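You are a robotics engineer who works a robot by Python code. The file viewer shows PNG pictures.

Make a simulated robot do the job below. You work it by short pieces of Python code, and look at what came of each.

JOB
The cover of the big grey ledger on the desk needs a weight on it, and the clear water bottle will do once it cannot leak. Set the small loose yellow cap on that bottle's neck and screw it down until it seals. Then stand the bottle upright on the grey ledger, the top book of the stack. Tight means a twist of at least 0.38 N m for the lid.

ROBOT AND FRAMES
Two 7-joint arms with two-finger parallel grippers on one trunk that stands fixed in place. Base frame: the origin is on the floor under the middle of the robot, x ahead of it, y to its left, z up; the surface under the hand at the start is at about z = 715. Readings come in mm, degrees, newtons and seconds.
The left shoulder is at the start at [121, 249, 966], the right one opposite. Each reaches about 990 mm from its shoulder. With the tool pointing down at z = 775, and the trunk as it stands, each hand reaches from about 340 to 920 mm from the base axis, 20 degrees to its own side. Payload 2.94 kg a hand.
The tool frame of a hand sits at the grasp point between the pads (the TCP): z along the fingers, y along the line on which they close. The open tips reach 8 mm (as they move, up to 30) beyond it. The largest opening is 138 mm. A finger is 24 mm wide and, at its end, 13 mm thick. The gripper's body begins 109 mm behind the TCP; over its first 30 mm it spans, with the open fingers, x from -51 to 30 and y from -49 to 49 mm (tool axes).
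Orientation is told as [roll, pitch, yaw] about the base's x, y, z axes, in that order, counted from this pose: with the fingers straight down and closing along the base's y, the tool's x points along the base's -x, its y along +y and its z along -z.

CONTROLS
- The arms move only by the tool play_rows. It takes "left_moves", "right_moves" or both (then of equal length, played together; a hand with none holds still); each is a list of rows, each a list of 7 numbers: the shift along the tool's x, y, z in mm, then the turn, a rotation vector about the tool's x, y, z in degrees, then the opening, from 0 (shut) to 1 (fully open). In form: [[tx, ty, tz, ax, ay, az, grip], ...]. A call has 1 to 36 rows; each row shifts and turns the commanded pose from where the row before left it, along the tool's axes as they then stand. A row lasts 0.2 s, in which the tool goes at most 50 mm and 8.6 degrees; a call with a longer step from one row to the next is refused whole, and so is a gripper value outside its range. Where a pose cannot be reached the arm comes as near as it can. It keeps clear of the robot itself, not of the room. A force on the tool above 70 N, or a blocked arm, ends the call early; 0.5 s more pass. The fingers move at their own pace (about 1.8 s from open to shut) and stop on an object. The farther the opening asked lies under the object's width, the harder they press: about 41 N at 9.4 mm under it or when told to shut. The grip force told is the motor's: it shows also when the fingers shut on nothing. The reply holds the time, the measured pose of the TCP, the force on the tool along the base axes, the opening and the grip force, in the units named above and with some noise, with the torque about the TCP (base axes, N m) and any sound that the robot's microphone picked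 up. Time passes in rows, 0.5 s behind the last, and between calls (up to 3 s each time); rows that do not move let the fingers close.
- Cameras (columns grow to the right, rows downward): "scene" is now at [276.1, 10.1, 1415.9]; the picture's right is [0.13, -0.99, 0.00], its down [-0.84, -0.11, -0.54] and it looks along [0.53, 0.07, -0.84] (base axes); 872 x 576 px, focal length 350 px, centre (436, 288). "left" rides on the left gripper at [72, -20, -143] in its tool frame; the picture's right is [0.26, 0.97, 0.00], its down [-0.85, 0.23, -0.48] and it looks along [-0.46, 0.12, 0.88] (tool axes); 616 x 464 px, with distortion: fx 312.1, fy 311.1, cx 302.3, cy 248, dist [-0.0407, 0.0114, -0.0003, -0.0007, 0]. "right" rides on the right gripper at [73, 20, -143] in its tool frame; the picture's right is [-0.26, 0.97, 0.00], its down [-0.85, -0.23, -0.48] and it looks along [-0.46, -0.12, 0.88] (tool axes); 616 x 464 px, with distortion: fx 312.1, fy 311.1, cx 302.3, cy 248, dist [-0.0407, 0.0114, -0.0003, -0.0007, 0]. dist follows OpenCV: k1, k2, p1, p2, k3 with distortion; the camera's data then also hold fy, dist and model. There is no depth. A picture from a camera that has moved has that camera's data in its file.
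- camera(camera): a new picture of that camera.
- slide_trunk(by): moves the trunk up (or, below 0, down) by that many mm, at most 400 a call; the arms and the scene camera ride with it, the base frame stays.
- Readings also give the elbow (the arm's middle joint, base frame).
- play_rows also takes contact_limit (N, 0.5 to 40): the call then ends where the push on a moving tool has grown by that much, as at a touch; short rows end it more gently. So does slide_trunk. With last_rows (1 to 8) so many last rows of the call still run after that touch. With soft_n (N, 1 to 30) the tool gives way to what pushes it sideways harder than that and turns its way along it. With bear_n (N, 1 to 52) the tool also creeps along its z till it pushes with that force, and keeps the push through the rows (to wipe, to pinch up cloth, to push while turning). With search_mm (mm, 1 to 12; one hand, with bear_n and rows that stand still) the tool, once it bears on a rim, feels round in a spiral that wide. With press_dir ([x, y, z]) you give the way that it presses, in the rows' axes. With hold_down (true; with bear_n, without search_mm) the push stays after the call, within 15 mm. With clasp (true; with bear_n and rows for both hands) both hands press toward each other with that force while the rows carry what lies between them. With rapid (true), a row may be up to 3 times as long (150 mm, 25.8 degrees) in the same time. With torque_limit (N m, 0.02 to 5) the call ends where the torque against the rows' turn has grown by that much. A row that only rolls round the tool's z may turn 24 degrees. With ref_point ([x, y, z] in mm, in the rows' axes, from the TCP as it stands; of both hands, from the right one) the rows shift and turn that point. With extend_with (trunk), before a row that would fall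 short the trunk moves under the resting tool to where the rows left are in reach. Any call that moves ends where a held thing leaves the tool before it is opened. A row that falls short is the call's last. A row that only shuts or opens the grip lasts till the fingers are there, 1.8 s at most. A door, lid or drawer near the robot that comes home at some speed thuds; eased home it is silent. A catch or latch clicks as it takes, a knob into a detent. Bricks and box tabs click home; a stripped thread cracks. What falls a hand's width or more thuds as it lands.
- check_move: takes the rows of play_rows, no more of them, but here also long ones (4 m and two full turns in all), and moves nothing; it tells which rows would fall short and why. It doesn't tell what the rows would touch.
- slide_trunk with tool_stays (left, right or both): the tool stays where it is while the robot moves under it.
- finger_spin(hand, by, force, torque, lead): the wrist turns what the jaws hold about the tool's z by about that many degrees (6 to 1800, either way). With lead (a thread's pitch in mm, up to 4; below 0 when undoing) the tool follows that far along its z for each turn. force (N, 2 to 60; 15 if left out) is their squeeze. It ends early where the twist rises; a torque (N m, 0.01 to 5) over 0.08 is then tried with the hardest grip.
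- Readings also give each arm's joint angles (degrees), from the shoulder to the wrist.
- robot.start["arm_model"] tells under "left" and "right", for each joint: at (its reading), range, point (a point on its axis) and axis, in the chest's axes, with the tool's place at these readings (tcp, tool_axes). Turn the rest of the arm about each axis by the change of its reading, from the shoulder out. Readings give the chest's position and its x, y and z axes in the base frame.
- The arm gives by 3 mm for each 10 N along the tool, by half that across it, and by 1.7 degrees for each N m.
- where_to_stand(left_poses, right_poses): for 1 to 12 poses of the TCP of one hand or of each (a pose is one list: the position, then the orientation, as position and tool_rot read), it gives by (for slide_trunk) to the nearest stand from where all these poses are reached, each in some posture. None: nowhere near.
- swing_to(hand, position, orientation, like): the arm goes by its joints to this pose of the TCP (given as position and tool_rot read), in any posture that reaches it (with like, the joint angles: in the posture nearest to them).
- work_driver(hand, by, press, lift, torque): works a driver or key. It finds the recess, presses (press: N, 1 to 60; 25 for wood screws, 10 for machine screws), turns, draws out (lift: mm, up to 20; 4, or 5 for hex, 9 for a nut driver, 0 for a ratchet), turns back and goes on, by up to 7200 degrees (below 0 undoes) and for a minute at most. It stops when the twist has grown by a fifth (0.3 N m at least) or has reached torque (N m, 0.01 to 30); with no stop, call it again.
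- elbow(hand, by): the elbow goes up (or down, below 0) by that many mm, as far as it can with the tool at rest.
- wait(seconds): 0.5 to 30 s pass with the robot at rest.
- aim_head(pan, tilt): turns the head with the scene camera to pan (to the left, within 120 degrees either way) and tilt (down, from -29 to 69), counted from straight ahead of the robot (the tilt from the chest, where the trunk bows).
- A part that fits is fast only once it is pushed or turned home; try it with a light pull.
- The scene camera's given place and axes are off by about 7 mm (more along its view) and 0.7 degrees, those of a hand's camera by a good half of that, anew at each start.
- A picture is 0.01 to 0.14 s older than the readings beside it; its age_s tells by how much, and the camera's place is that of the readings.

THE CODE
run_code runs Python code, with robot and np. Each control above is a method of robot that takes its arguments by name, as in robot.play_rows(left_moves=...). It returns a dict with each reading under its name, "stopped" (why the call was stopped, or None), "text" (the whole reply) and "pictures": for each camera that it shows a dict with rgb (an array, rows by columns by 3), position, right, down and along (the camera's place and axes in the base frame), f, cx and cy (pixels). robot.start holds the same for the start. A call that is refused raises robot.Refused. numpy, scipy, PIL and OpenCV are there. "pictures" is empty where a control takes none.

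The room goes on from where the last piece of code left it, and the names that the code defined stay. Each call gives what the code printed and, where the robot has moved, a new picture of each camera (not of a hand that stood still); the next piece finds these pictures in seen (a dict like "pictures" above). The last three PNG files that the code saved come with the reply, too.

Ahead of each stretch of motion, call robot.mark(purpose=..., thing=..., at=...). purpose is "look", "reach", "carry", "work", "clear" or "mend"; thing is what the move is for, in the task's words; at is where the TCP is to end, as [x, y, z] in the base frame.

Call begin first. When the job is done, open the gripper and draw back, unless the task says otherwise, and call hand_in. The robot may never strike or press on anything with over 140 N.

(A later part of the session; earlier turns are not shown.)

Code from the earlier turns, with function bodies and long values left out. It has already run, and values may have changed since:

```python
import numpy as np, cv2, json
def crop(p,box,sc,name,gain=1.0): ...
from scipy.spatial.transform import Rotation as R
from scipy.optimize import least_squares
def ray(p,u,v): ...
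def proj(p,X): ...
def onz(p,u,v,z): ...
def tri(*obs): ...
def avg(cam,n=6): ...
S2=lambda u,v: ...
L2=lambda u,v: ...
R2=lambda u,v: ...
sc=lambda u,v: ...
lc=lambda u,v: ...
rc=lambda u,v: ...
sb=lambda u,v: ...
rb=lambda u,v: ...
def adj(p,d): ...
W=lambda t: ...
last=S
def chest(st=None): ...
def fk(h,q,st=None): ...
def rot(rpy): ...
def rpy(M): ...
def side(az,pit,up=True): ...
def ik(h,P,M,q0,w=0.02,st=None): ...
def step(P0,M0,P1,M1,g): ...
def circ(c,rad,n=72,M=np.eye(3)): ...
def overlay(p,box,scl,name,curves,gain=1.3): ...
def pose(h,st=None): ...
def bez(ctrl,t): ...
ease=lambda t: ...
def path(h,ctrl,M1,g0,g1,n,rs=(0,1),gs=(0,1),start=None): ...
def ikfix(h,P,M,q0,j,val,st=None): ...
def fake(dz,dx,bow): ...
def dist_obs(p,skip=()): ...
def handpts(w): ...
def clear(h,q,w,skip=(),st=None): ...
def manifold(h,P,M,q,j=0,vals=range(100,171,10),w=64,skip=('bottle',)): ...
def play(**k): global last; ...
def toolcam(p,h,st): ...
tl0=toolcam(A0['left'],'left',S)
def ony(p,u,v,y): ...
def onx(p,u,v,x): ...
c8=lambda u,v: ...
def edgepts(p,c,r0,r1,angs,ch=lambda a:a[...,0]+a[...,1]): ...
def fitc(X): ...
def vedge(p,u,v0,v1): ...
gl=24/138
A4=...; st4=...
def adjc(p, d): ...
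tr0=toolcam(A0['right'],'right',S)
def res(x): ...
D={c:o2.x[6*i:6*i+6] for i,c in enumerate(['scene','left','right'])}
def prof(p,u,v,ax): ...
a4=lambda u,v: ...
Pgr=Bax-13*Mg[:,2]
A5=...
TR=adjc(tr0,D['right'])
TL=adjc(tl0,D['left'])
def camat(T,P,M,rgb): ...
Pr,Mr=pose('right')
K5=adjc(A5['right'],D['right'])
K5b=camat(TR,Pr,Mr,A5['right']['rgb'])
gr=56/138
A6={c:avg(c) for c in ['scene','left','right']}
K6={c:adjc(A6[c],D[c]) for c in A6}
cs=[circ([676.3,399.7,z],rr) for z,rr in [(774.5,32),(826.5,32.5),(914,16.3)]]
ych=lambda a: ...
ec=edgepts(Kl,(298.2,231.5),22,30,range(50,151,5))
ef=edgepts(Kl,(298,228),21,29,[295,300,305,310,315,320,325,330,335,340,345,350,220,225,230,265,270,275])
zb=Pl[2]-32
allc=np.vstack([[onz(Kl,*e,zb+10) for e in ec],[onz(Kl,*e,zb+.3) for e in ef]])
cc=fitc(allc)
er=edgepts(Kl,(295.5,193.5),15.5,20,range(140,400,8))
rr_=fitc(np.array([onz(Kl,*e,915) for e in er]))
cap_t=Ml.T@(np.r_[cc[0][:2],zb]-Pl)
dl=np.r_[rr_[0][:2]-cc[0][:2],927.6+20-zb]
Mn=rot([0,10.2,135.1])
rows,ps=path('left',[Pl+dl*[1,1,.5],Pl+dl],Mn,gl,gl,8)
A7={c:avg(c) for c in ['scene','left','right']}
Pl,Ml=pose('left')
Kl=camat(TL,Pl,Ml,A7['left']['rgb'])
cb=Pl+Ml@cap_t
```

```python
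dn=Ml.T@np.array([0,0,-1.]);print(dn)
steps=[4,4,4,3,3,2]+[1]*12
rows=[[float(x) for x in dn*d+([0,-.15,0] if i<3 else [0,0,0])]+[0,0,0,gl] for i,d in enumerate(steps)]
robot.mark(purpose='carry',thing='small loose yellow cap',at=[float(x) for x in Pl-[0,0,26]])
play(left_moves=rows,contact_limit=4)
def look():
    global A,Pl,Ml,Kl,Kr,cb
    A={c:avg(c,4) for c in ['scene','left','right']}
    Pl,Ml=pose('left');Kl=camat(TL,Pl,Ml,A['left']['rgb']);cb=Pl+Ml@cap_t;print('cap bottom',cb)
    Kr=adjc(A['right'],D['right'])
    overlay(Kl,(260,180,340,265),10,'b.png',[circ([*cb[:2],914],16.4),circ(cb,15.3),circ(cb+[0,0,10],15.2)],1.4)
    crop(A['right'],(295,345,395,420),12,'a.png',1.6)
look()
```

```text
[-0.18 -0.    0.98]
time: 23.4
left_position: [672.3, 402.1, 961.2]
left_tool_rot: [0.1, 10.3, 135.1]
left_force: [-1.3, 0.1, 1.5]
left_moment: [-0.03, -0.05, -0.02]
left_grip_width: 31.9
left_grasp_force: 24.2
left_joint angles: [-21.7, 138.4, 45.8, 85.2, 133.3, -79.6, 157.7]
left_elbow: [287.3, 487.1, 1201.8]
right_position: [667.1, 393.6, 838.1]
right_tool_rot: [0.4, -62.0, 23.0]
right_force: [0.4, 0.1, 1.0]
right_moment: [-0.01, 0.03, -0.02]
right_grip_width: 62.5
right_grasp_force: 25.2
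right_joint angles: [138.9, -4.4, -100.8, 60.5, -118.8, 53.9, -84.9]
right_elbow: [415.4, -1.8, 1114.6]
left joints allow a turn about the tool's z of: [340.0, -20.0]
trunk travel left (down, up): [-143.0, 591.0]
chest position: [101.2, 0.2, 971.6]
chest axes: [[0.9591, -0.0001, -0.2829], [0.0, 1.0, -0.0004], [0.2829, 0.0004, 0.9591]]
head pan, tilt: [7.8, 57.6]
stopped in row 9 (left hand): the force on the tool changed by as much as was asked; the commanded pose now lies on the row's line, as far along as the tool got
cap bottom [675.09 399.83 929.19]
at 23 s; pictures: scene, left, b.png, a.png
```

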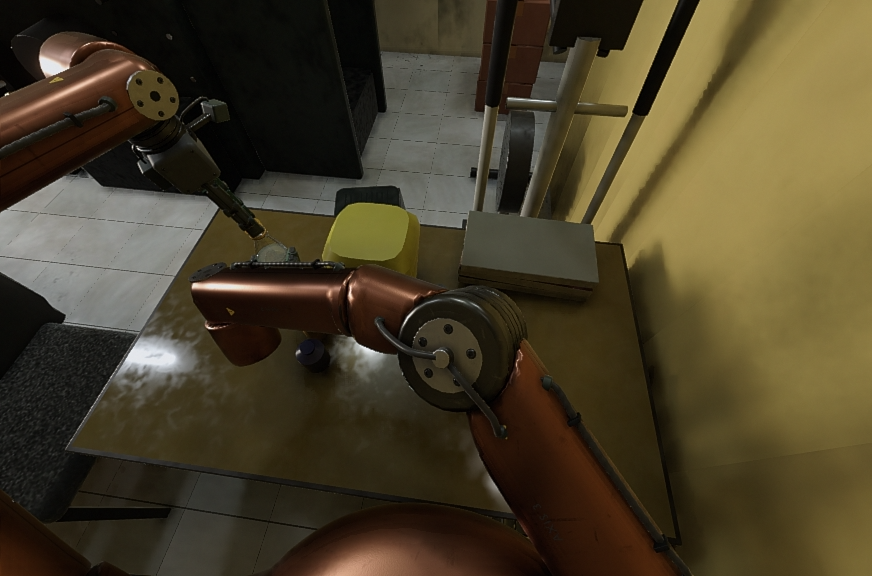

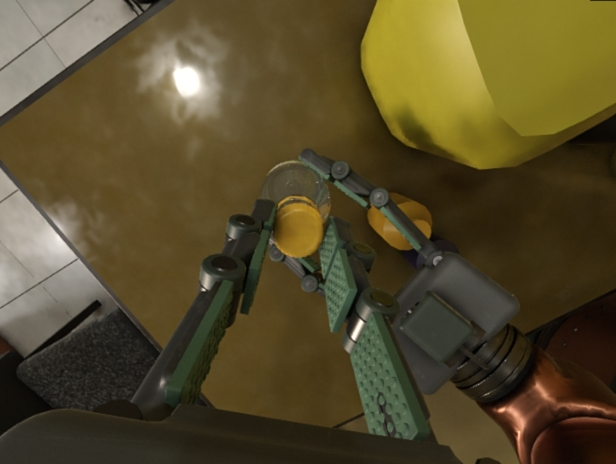

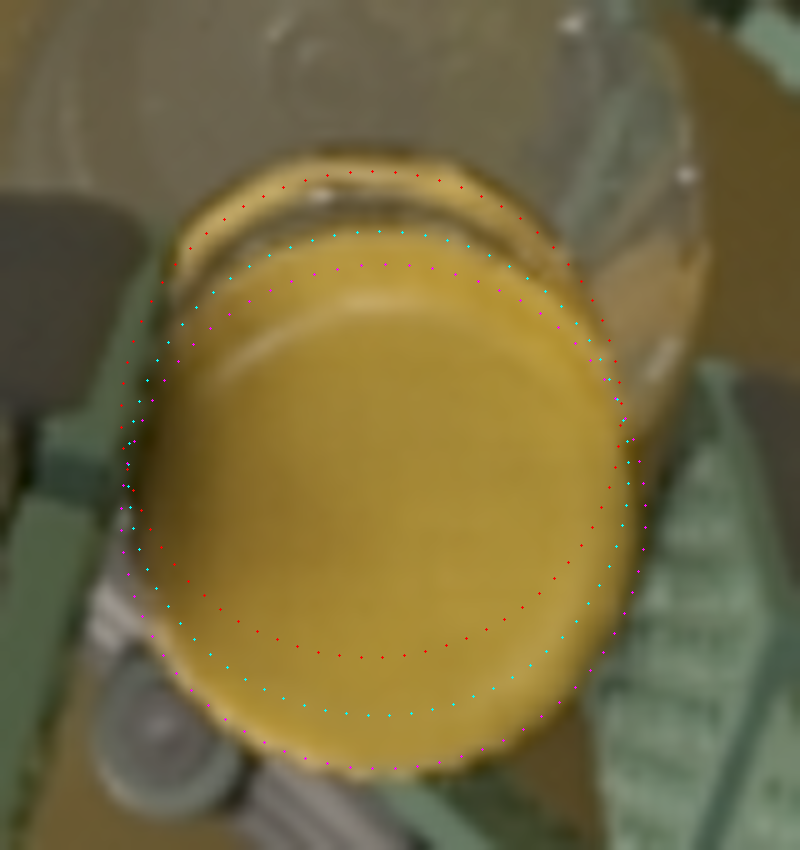

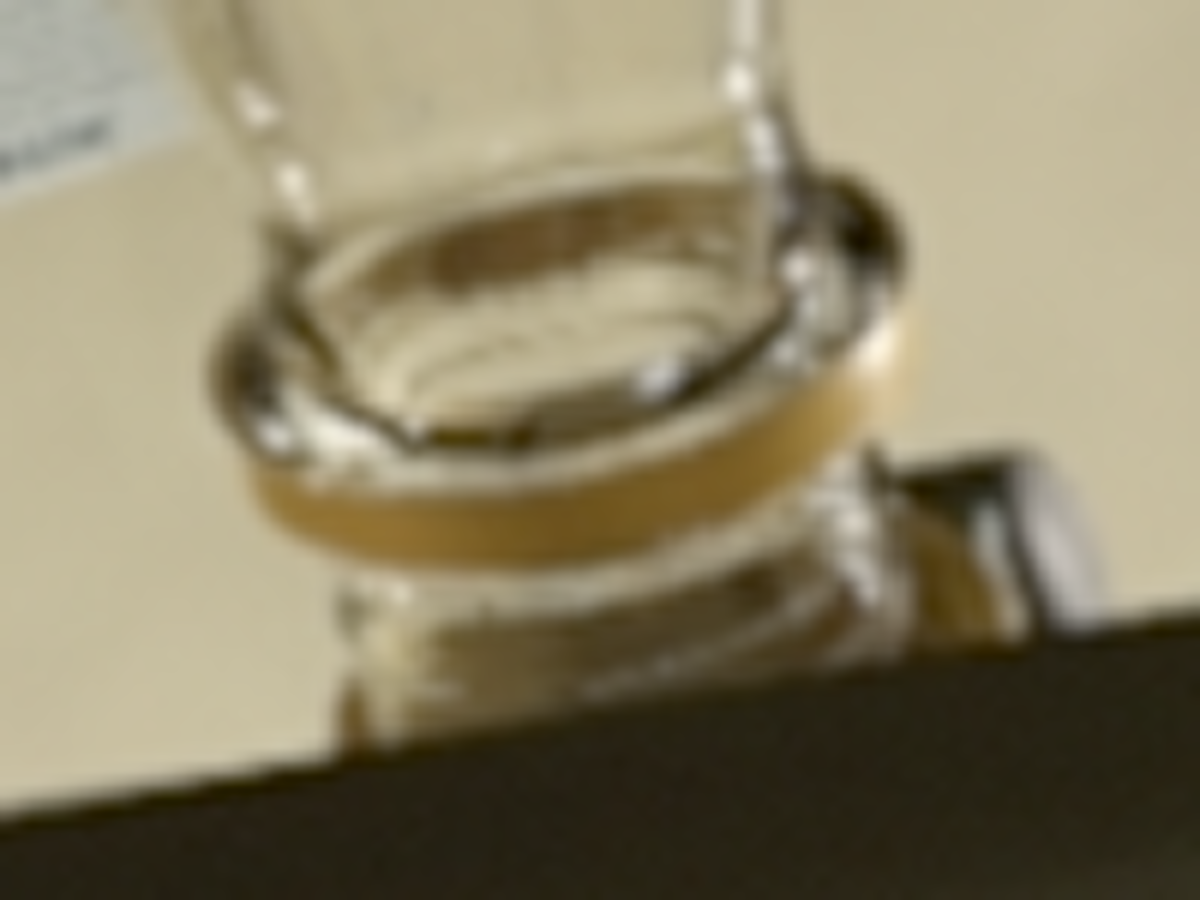

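```python
a12=lambda u,v:(295+(u+.5)/12-.5,345+(v+.5)/12-.5)
ax=np.array([676.8,399.9])
for nm,prs in [('flange',((213,380),(905,250))),('ring',((250,480),(925,350))),('neck',((338,605),(885,475))),('cap',((335,735),(1032,620)))]:
    print(nm,[prof(Kr,*a12(*uv),ax) for uv in prs])
n_r=np.array([-(ax-Kr['position'][:2])[1],(ax-Kr['position'][:2])[0]]);n_r/=np.linalg.norm(n_r);print(n_r)
er=edgepts(Kl,(296.8,220),22,28,range(220,316,5));X=np.array([onz(Kl,*e,913.5) for e in er]);print(fitc(X))
fr=lambda X,rad:least_squares(lambda c:np.hypot(X[:,0]-c[0],X[:,1]-c[1])-rad,cb[:2],loss='soft_l1',f_scale=.2).x
c1=fr(X,16.1)
ef=edgepts(Kl,(298,228),23.5,27.5,list(range(225,351,5)));X2=np.array([onz(Kl,*e,cb[2]) for e in ef]);print(fitc(X2));c2=fr(X2,16.0)
print(c1,c2,c2-c1,(c2-c1)@n_r)
overlay(Kl,(260,180,340,265),12,'b.png',[circ([*c1,913.5],16.1),circ([*c2,cb[2]],16)],1.4)
overlay(Kr,(295,345,395,420),12,'a.png',[circ([*ax,914],16.1),circ([*(ax+2.5*n_r),927.5],16)],1.6)
```

```text
flange [(np.float64(911.1), np.float64(-15.6)), (np.float64(912.4), np.float64(16.5))]
ring [(np.float64(916.1), np.float64(-15.1)), (np.float64(917.1), np.float64(16.3))]
neck [(np.float64(922.8), np.float64(-12.5)), (np.float64(922.6), np.float64(13.2))]
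cap [(np.float64(928.5), np.float64(-14.1)), (np.float64(930.2), np.float64(18.2))]
[-0.3   0.95]
(array([676.52, 399.45,  15.75]), np.float64(0.1826129019858215))
(array([675.27, 399.58,  15.22]), np.float64(0.2752512331256492))
[676.17 399.65] [674.63 400.22] [-1.55  0.57] 1.0043084636638377
at 23 s; pictures: b.png, a.png
```

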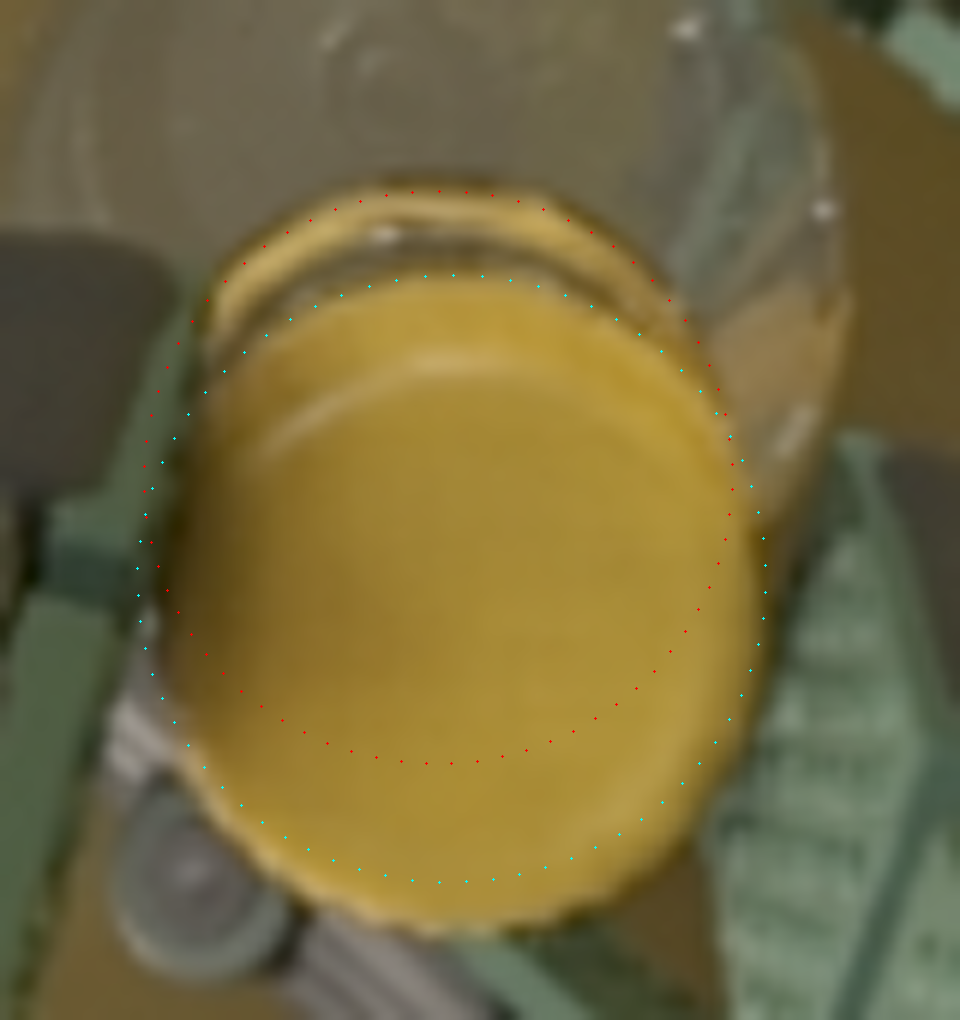

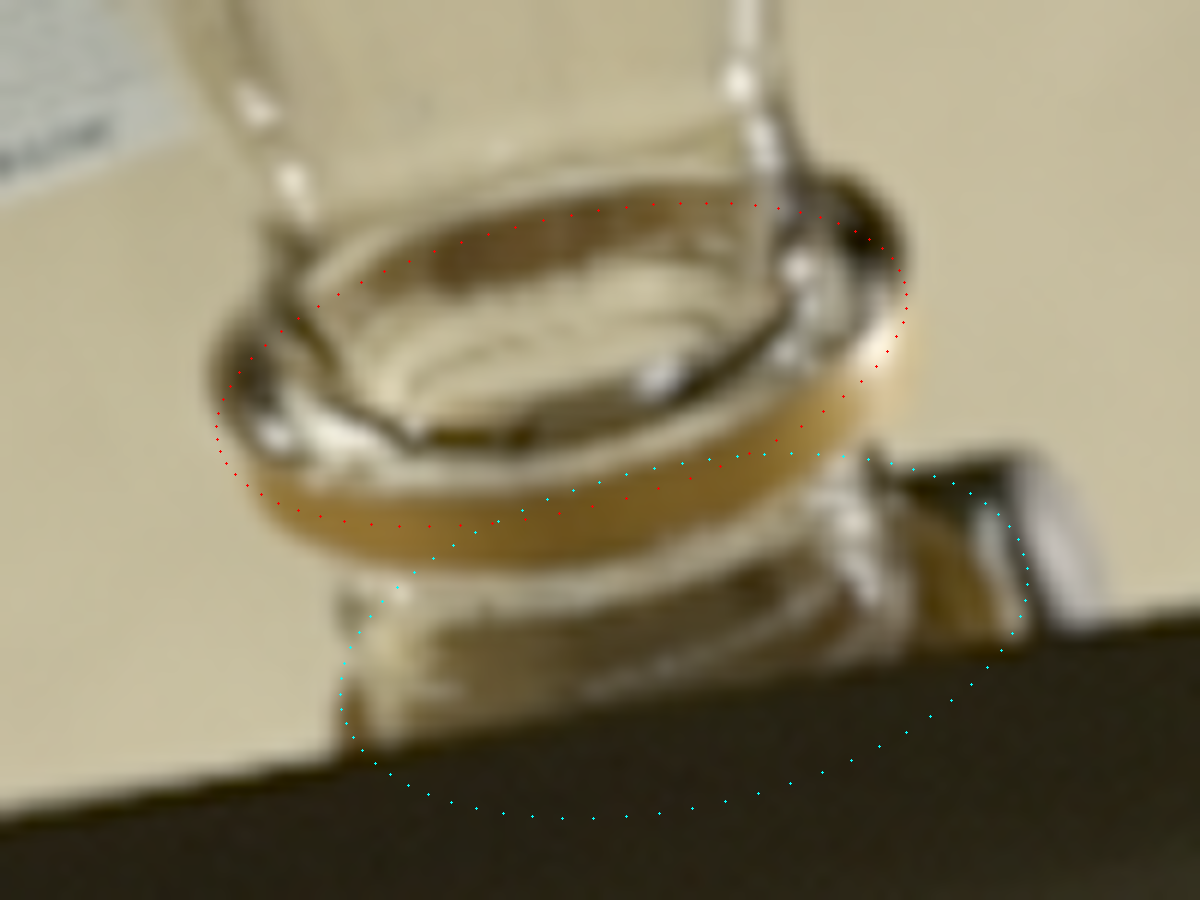

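```python
sh=Ml.T@np.array([1.7,-1.15,0])
rows=[[float(x) for x in sh/2]+[0,0,0,gl]]*2+[[float(x) for x in dn*1.0]+[0,0,0,gl]]*12
robot.mark(purpose='carry',thing='small loose yellow cap',at=[674,401,954])
play(left_moves=rows,contact_limit=5)
look()
```

```text
time: 26.5
left_position: [674.1, 401.0, 955.0]
left_tool_rot: [0.0, 10.3, 135.1]
left_force: [0.0, -0.6, 1.8]
left_moment: [-0.01, 0.0, 0.0]
left_grip_width: 31.9
left_grasp_force: 23.9
left_joint angles: [-22.2, 138.6, 45.5, 85.6, 133.1, -78.7, 157.6]
left_elbow: [287.0, 484.1, 1201.8]
right_position: [667.1, 393.7, 838.1]
right_tool_rot: [0.1, -61.8, 23.2]
right_force: [0.0, -0.3, -1.0]
right_moment: [-0.05, 0.06, 0.0]
right_grip_width: 62.5
right_grasp_force: 24.8
right_joint angles: [138.9, -4.4, -100.8, 60.5, -118.7, 53.9, -84.9]
right_elbow: [415.4, -1.8, 1114.6]
left joints allow a turn about the tool's z of: [340.0, -20.0]
trunk travel left (down, up): [-143.0, 591.0]
chest position: [101.2, 0.3, 971.6]
chest axes: [[0.9591, -0.0001, -0.283], [0.0, 1.0, -0.0005], [0.283, 0.0004, 0.9591]]
head pan, tilt: [7.8, 57.6]
stopped in row 13 (left hand): the force on the tool changed by as much as was asked; the commanded pose now lies on the row's line, as far along as the tool got
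cap bottom [676.93 398.77 922.99]
at 26 s; pictures: scene, left, b.png, a.png
```

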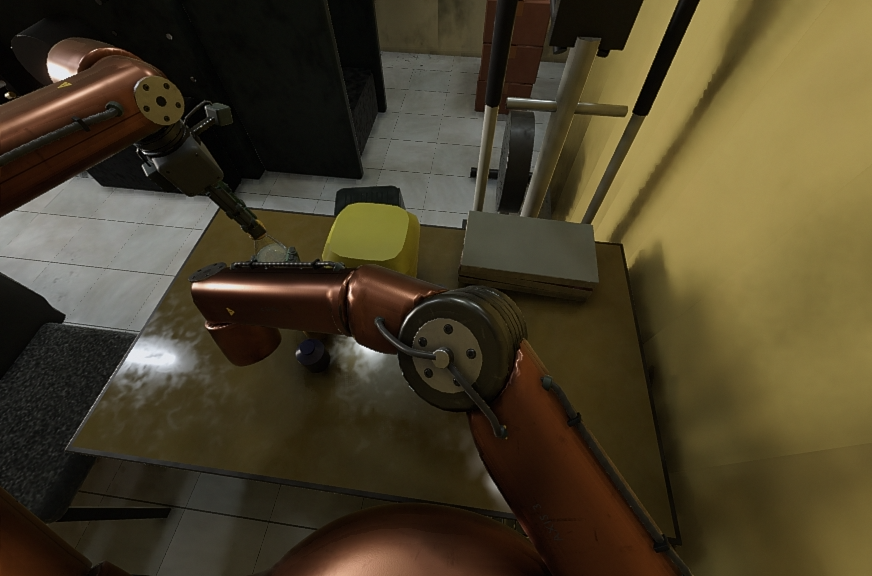

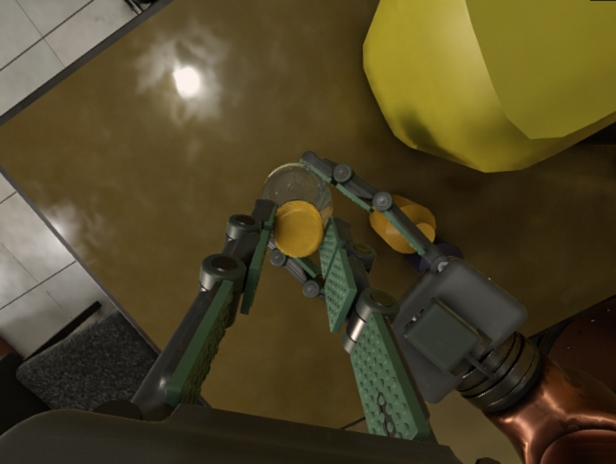

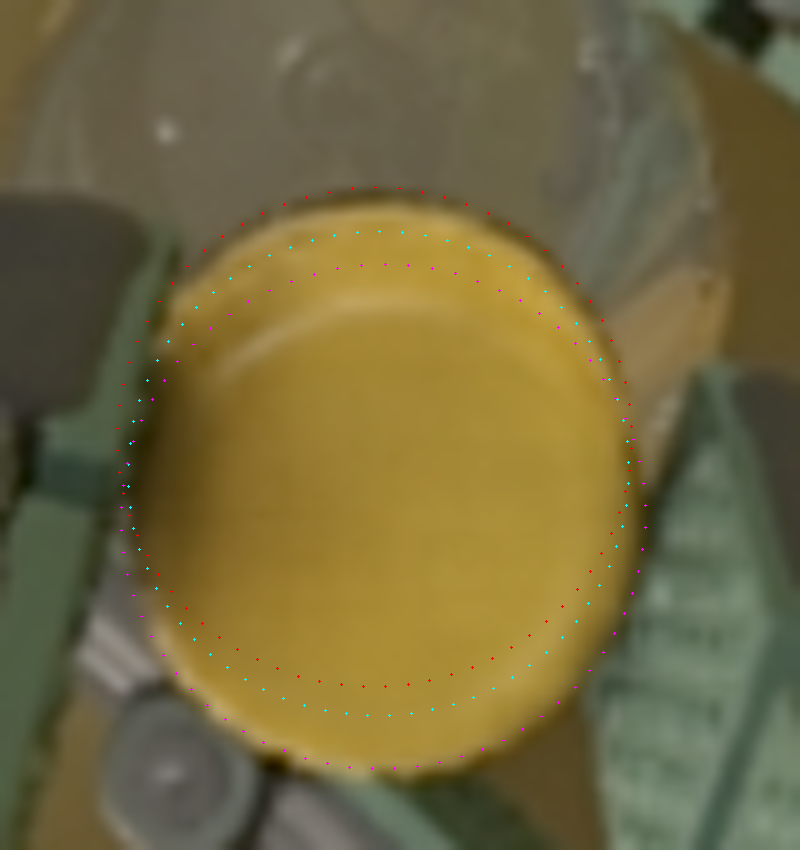

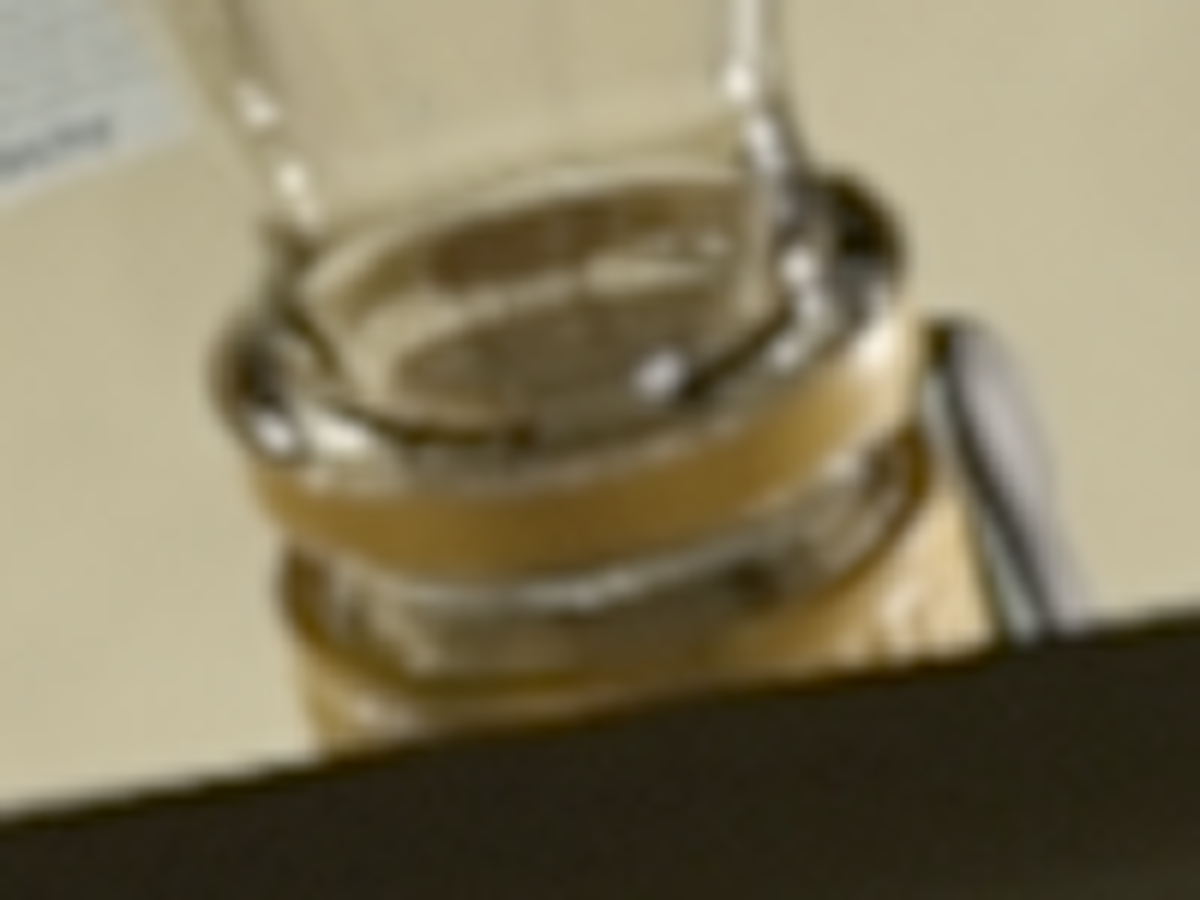

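```python
ref=np.array([-2.6,0,32.]);dn=Ml.T@np.array([0,0,-1.])
def turnrows(angs,g):
    o=[]
    for a in angs:
        Q=R.from_rotvec(np.radians(a)*dn).as_matrix();o.append([float(x) for x in np.r_[ref-Q@ref,a*dn,g]])
    return o
rows=turnrows([4,7]+[8.5]*33+[5],gl)
t=robot.check_move(left_moves=rows)['text'];print(t)
if 'every row' in t:
    robot.mark(purpose='work',thing='small loose yellow cap',at=[674,399,953])
    play(left_moves=rows,bear_n=5,press_dir=[float(x) for x in dn],torque_limit=0.3)
    look()
```

```text
left hand would fall short: row 16 (row 16: joint 2, 6 at its end (1 is at the shoulder); short by 3.0 mm and 6.0 degrees; another posture of the arm reaches the last pose; with extend_with the robot looks for a place from which the rows are in reach)
at 26 s; pictures: scene
```

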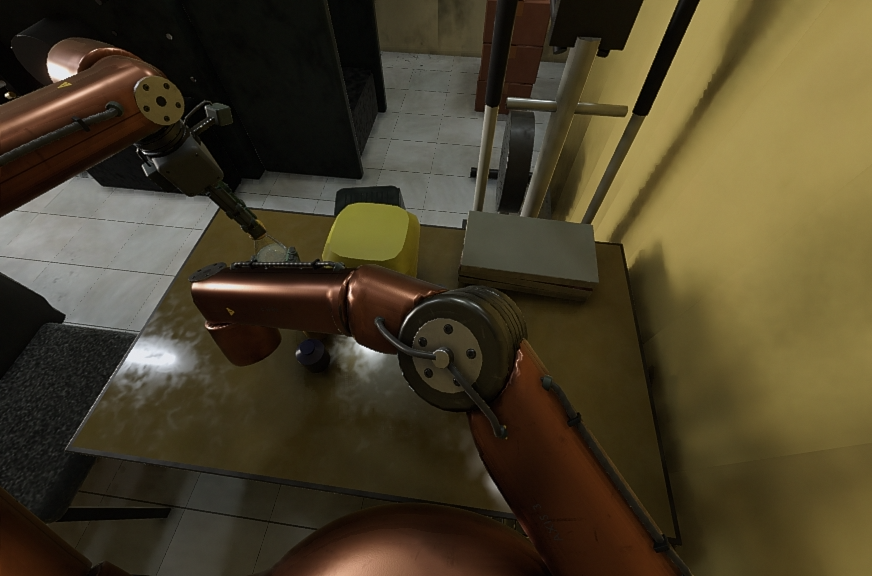

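```python
q=np.array(last['left_joint angles']);P,M=pose('left');print(fk('left',q)[0],P)
for i,rw in enumerate(rows):
    P=P+M@rw[:3];M=M@R.from_rotvec(np.radians(rw[3:6])).as_matrix();q,e=ik('left',P,M,q)
    if i%3==0: print(i+1,q.round(),round(e,1),fk('left',q)[2][3].round())
for angs in ([8.5]*35,[7]*36,[6]*36,[5]*36,[4]*36,[4,7]+[8.5]*12,[4,7]+[8.5]*14):
    print(sum(angs),angs[-1],robot.check_move(left_moves=turnrows(angs,gl))['text'])
```

```text
[672.97 401.89 954.5 ] [674.1 401.  955. ]
1 [-23. 139.  47.  84. 134. -79. 153.] 0.0 [ 290.  485. 1201.]
4 [-29. 140.  52.  78. 136. -85. 127.] 0.0 [ 307.  481. 1192.]
7 [-35. 143.  57.  71. 136. -91. 100.] 0.0 [ 328.  469. 1184.]
10 [-39. 146.  62.  66. 135. -97.  74.] 0.0 [ 348.  454. 1176.]
13 [ -47.  147.   74.   63.  127. -104.   52.] 0.0 [ 366.  452. 1156.]
16 [ -59.  147.   96.   65.  113. -112.   32.] 1.7 [ 380.  460. 1122.]
19 [ -58.  147.   95.   69.  111. -112.    9.] 2.6 [ 379.  459. 1124.]
22 [ -58.  146.   95.   73.  107. -112.  -14.] 0.0 [ 376.  463. 1124.]
25 [ -59.  144.   97.   80.  104. -110.  -37.] 0.0 [ 366.  476. 1123.]
28 [ -59.  141.   98.   86.  102. -106.  -59.] 0.0 [ 352.  492. 1121.]
31 [ -61.  137.  100.   91.  100. -103.  -83.] 0.0 [ 337.  508. 1118.]
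34 [ -62.  134.  102.   94.  101.  -99. -108.] 0.0 [ 322.  522. 1114.]
297.5 8.5 left hand would fall short: row 17 (row 17: joint 2 at its end (1 is at the shoulder); short by 3.0 mm and 6.0 degrees; another posture of the arm reaches the last pose; with extend_with the robot looks for a place from which the rows are in reach)
252 7 left hand would fall short: row 19 (row 19: joint 2, 6 at its end (1 is at the shoulder); short by 3.0 mm and 7.0 degrees; another posture of the arm reaches the last pose; with extend_with the robot looks for a place from which the rows are in reach)
216 6 left hand would fall short: row 22 (row 22: joint 2, 6 at its end (1 is at the shoulder); short by 3.0 mm and 3.0 degrees; another posture of the arm reaches the last pose; with extend_with the robot looks for a place from which the rows are in reach)
180 5 left hand would fall short: row 26 (row 26: joint 2, 6 at its end (1 is at the shoulder); short by 3.0 mm and 5.0 degrees; another posture of the arm reaches the last pose; with extend_with the robot looks for a place from which the rows are in reach)
144 4 left hand would fall short: row 32, 36 (row 32: joint 2, 6 at its end (1 is at the shoulder); short by 2.0 mm and 4.0 degrees; another posture of the arm reaches the last pose; with extend_with the robot looks for a place from which the rows are in reach)
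113.0 8.5 every row is in reach
130.0 8.5 left hand would fall short: row 16 (row 16: joint 2, 6 at its end (1 is at the shoulder); short by 3.0 mm and 6.0 degrees; another posture of the arm reaches the last pose; with extend_with the robot looks for a place from which the rows are in reach)
at 26 s; pictures: scene
```

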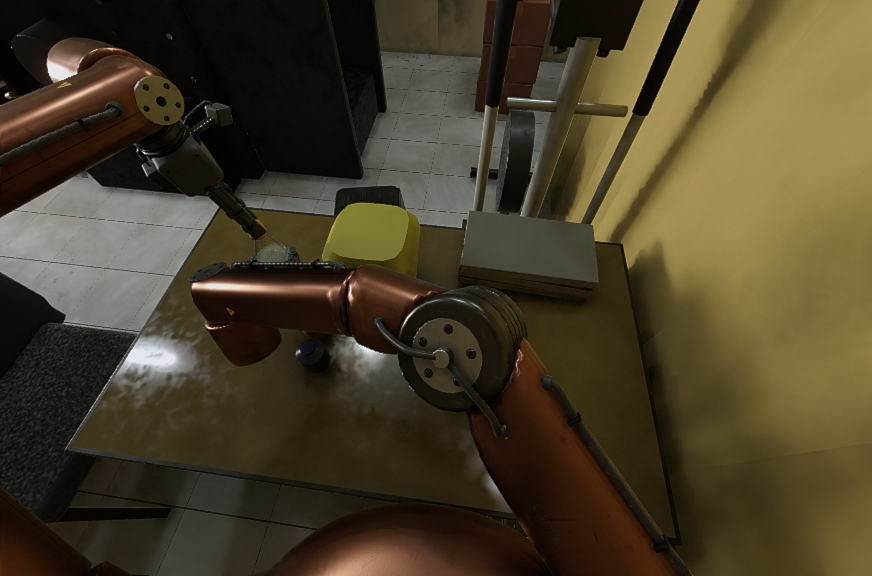

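```python
rows=turnrows([4,7]+[8.5]*8+[5],gl)
t=robot.check_move(left_moves=rows)['text'];print(t)
if 'every row' in t:
    robot.mark(purpose='work',thing='small loose yellow cap',at=[679,401,954])
    play(left_moves=rows,bear_n=5,press_dir=[float(x) for x in dn],torque_limit=0.3)
    look()
```

```text
every row is in reach
time: 29.4
left_position: [678.8, 402.3, 954.2]
left_tool_rot: [-0.4, 10.4, 51.3]
left_force: [-1.2, -0.8, 3.0]
left_moment: [-0.21, -0.18, -0.01]
left_grip_width: 31.9
left_grasp_force: 24.4
left_joint angles: [-39.0, 146.3, 60.7, 65.4, 135.6, -97.2, 69.0]
left_elbow: [347.1, 450.2, 1177.0]
right_position: [667.0, 393.6, 838.0]
right_tool_rot: [0.4, -62.0, 23.0]
right_force: [1.4, -0.6, -0.3]
right_moment: [0.01, 0.04, -0.06]
right_grip_width: 62.5
right_grasp_force: 24.8
right_joint angles: [138.9, -4.5, -100.8, 60.5, -118.8, 54.0, -84.7]
right_elbow: [415.4, -1.8, 1114.6]
left joints allow a turn about the tool's z of: [250.0, -100.0]
trunk travel left (down, up): [-143.0, 591.0]
chest position: [101.1, 0.2, 971.7]
chest axes: [[0.9592, -0.0001, -0.2828], [0.0, 1.0, -0.0004], [0.2828, 0.0004, 0.9592]]
head pan, tilt: [7.8, 57.6]
cap bottom [677.03 399.06 922.2 ]
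at 29 s; pictures: scene, left, b.png, a.png
```

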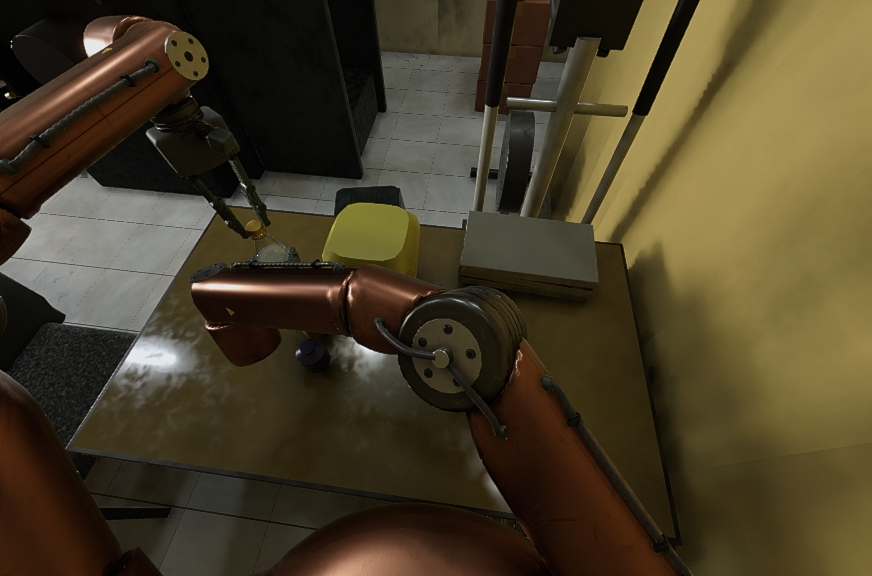

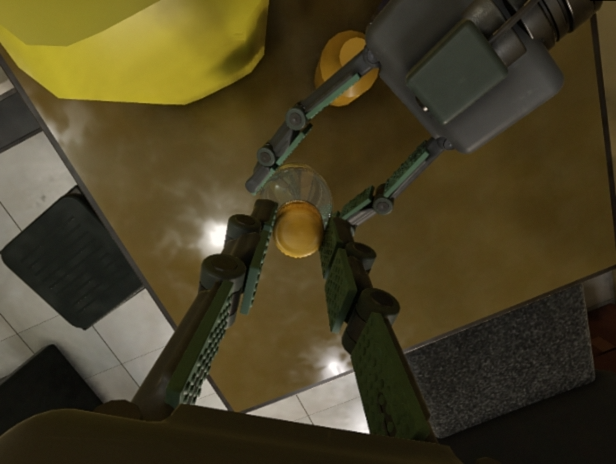

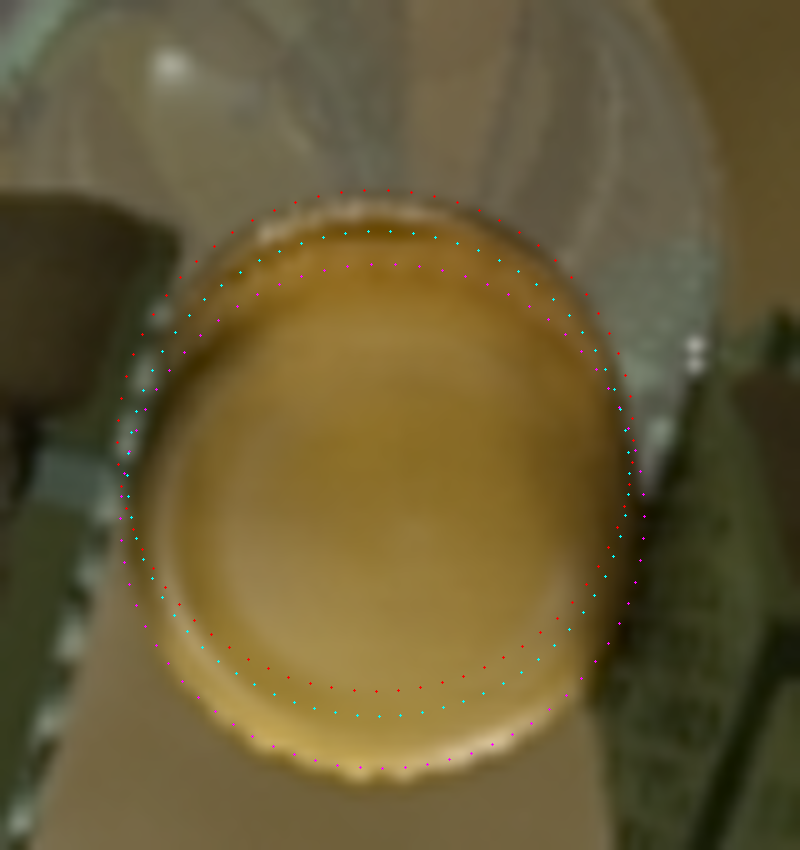

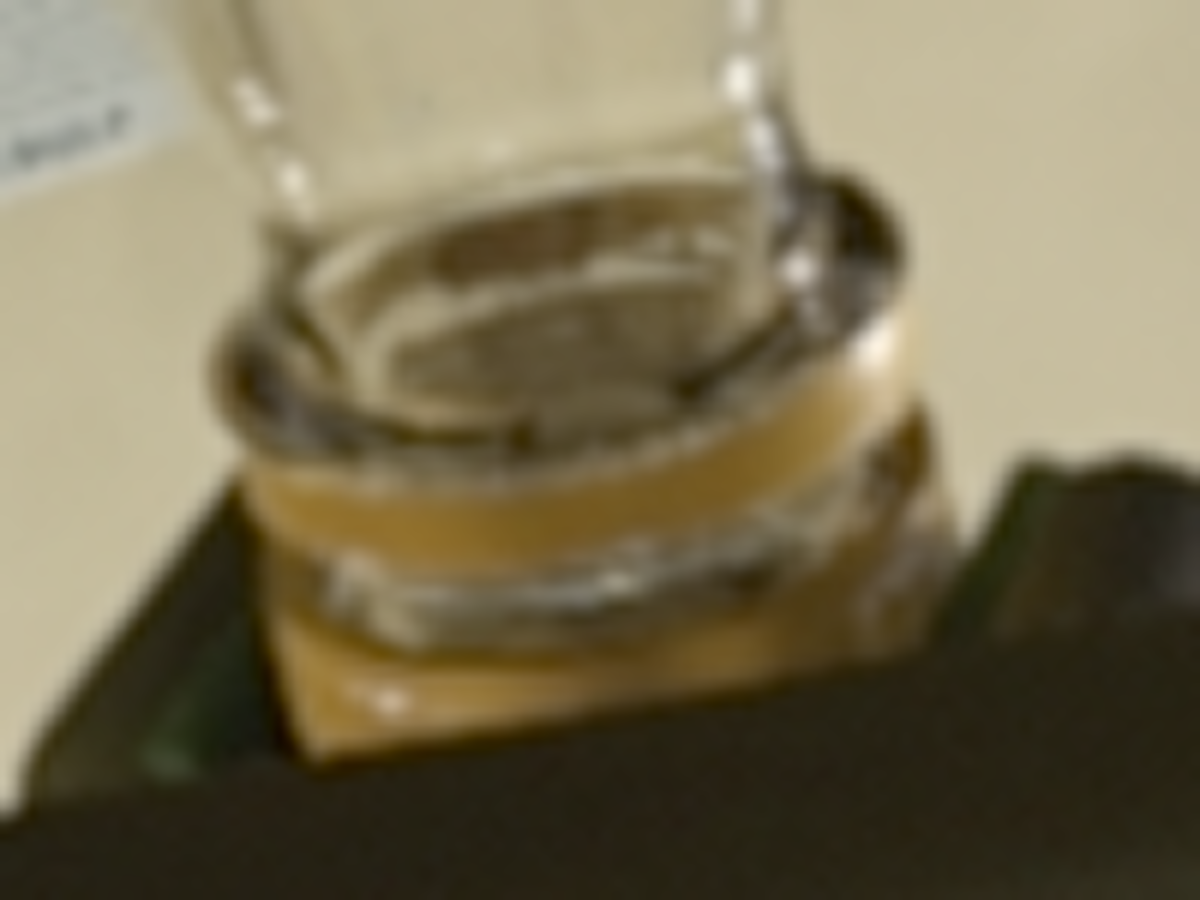

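```python
Ms=rot([0,0,132]);Ps=np.array([676.9,399.0,953.0]);go=42/138;gl2=21/138
rows,ps=path('left',[Ps],Ms,go,go,16)
rows=[[0,0,0,0,0,0,go]]+rows
t=robot.check_move(left_moves=rows+[[0,0,0,0,0,22,go]]*14)['text'];print(t)
if 'every row' in t:
    robot.mark(purpose='work',thing='small loose yellow cap',at=[float(x) for x in Ps])
    play(left_moves=rows)
    cap_t=np.array([0,0,30.8]);look()
```

```text
every row is in reach
time: 34.0
left_position: [676.1, 399.1, 949.7]
left_tool_rot: [0.2, -0.5, 131.9]
left_force: [0.7, 1.0, -0.4]
left_moment: [0.0, 0.0, 0.01]
left_grip_width: 41.8
left_grasp_force: 0.0
left_joint angles: [-31.2, 144.4, 54.3, 78.9, 128.8, -89.2, 156.5]
left_elbow: [326.6, 460.3, 1194.1]
right_position: [667.0, 393.7, 838.0]
right_tool_rot: [0.3, -62.1, 23.1]
right_force: [0.5, -1.1, 0.1]
right_moment: [0.01, -0.03, -0.05]
right_grip_width: 62.5
right_grasp_force: 24.4
right_joint angles: [139.0, -4.4, -100.8, 60.6, -118.9, 54.0, -84.7]
right_elbow: [415.4, -1.8, 1114.6]
left joints allow a turn about the tool's z of: [330.0, -10.0]
trunk travel left (down, up): [-143.0, 591.0]
chest position: [101.5, 0.3, 971.4]
chest axes: [[0.959, -0.0002, -0.2834], [0.0, 1.0, -0.0005], [0.2834, 0.0005, 0.959]]
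head pan, tilt: [7.8, 57.6]
cap bottom [675.84 399.23 918.9 ]
at 34 s; pictures: scene, left, b.png, a.png
```

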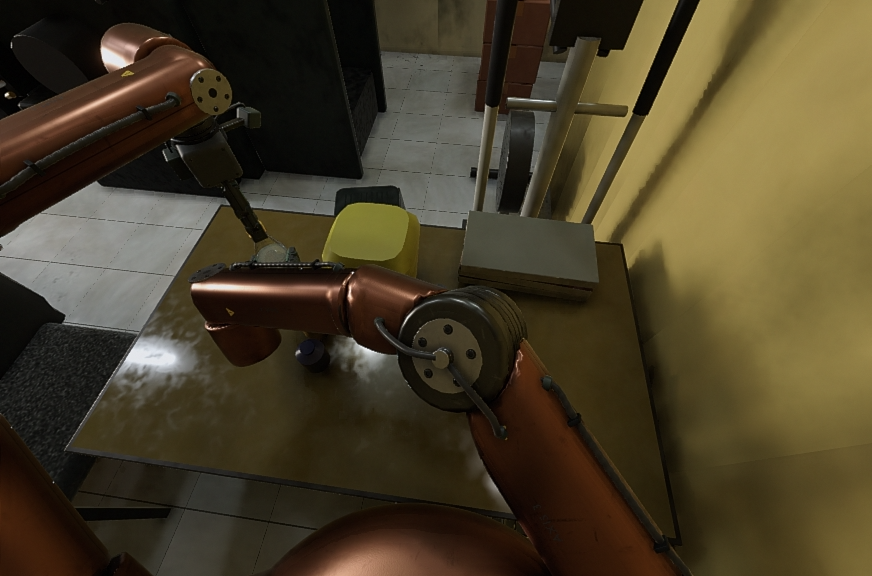

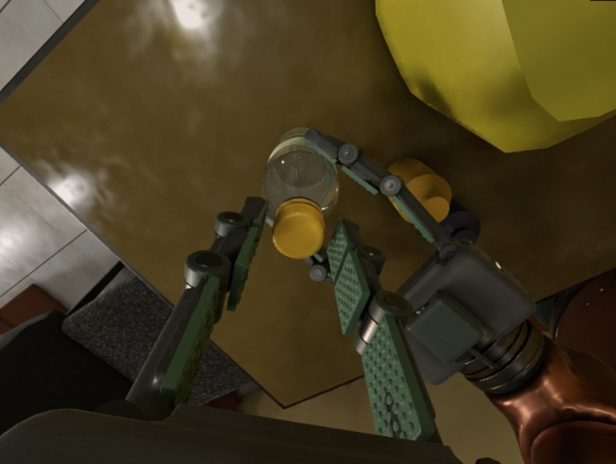

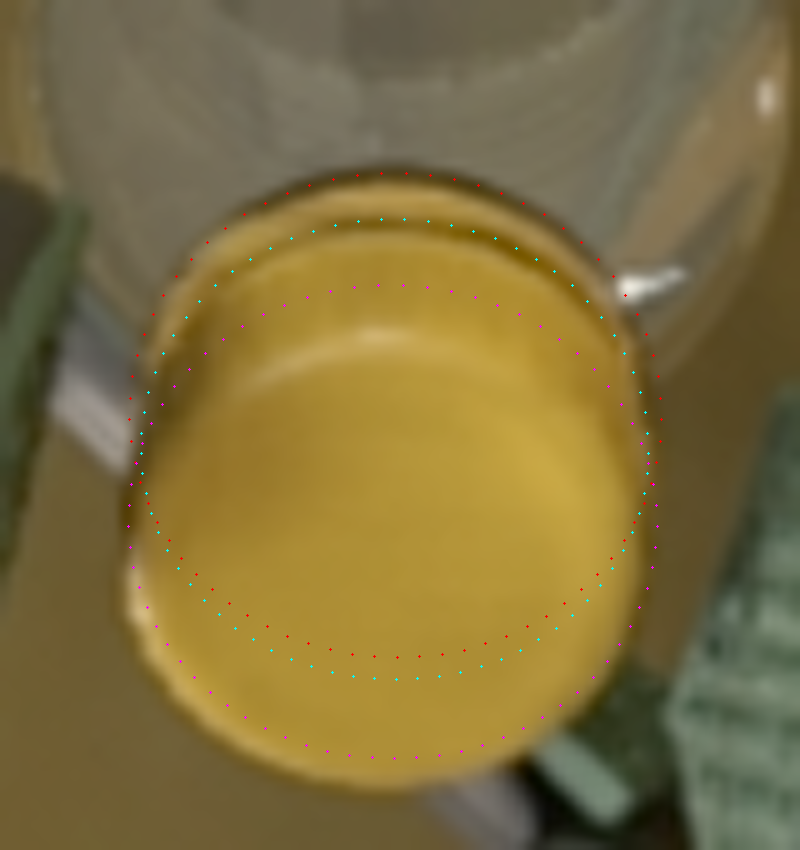

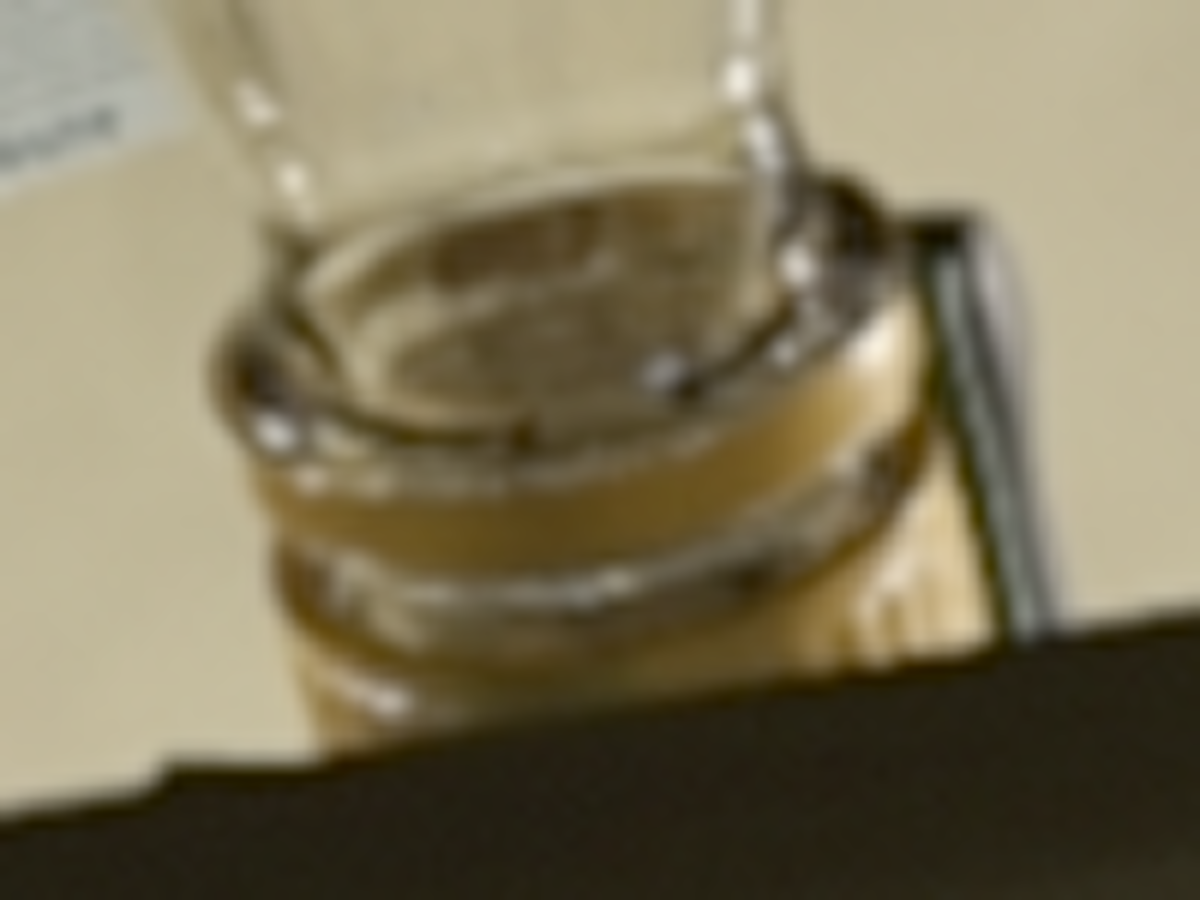

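```python
Ps=np.array([676.7,399.3,952.2]);gl2=25/138
rows=[[float(x) for x in step(Pl,Ml,Ps,Ms,38/138)],[0,0,0,0,0,0,gl2]]
robot.mark(purpose='work',thing='small loose yellow cap',at=[676.7,399.3,950])
play(left_moves=rows)
if 30<last['left_grip_width']<34:
    rows=[[0,0,0,0,0,a,gl2] for a in [5,9]+[12]*24+[9,5]]
    t=robot.check_move(left_moves=rows)['text'];print(t)
    if 'every row' in t: play(left_moves=rows,bear_n=4,torque_limit=0.25)
look()
```

```text
time: 35.3
left_position: [678.0, 398.8, 952.4]
left_tool_rot: [0.1, 0.0, 132.0]
left_force: [0.0, -0.5, -0.2]
left_moment: [-0.06, 0.04, 0.01]
left_grip_width: 31.4
left_grasp_force: 23.9
left_joint angles: [-30.9, 144.0, 54.3, 78.9, 128.9, -89.0, 156.5]
left_elbow: [322.9, 460.9, 1194.5]
right_position: [666.9, 394.5, 839.9]
right_tool_rot: [0.0, -62.1, 23.3]
right_force: [-1.0, 0.5, 0.0]
right_moment: [0.05, -0.09, -0.03]
right_grip_width: 62.5
right_grasp_force: 24.8
right_joint angles: [139.0, -4.5, -100.9, 60.5, -118.9, 54.1, -84.8]
right_elbow: [415.4, -1.8, 1114.6]
left joints allow a turn about the tool's z of: [330.0, -10.0]
trunk travel left (down, up): [-143.0, 591.0]
chest position: [101.7, 0.5, 971.3]
chest axes: [[0.9589, -0.0002, -0.2836], [0.0, 1.0, -0.0008], [0.2837, 0.0007, 0.9589]]
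head pan, tilt: [7.8, 57.6]
every row is in reach
time: 39.2
left_position: [675.6, 398.6, 950.0]
left_tool_rot: [0.4, 0.3, -42.1]
left_force: [-0.6, -0.4, 0.0]
left_moment: [-0.03, 0.07, -0.55]
left_grip_width: 31.4
left_grasp_force: 24.9
left_joint angles: [-40.1, 140.5, 69.3, 80.5, 120.8, -93.7, -13.3]
left_elbow: [329.7, 480.4, 1167.4]
right_position: [667.4, 394.3, 840.0]
right_tool_rot: [0.9, -62.2, 23.1]
right_force: [-0.8, 0.1, 0.4]
right_moment: [-0.02, -0.03, 0.62]
right_grip_width: 61.4
right_grasp_force: 20.4
right_joint angles: [138.8, -4.0, -100.9, 61.1, -119.3, 53.2, -84.6]
right_elbow: [417.8, -6.9, 1114.2]
left joints allow a turn about the tool's z of: [160.0, -180.0]
trunk travel left (down, up): [-142.0, 592.0]
chest position: [101.4, 0.1, 971.3]
chest axes: [[0.959, -0.0002, -0.2834], [0.0001, 1.0, -0.0002], [0.2834, 0.0002, 0.959]]
head pan, tilt: [7.8, 57.6]
stopped in row 17 (left hand): the torque grew by the amount asked; the commanded pose is now the measured one
cap bottom [675.62 398.87 919.2 ]
at 39 s; pictures: scene, left, b.png, a.png
```

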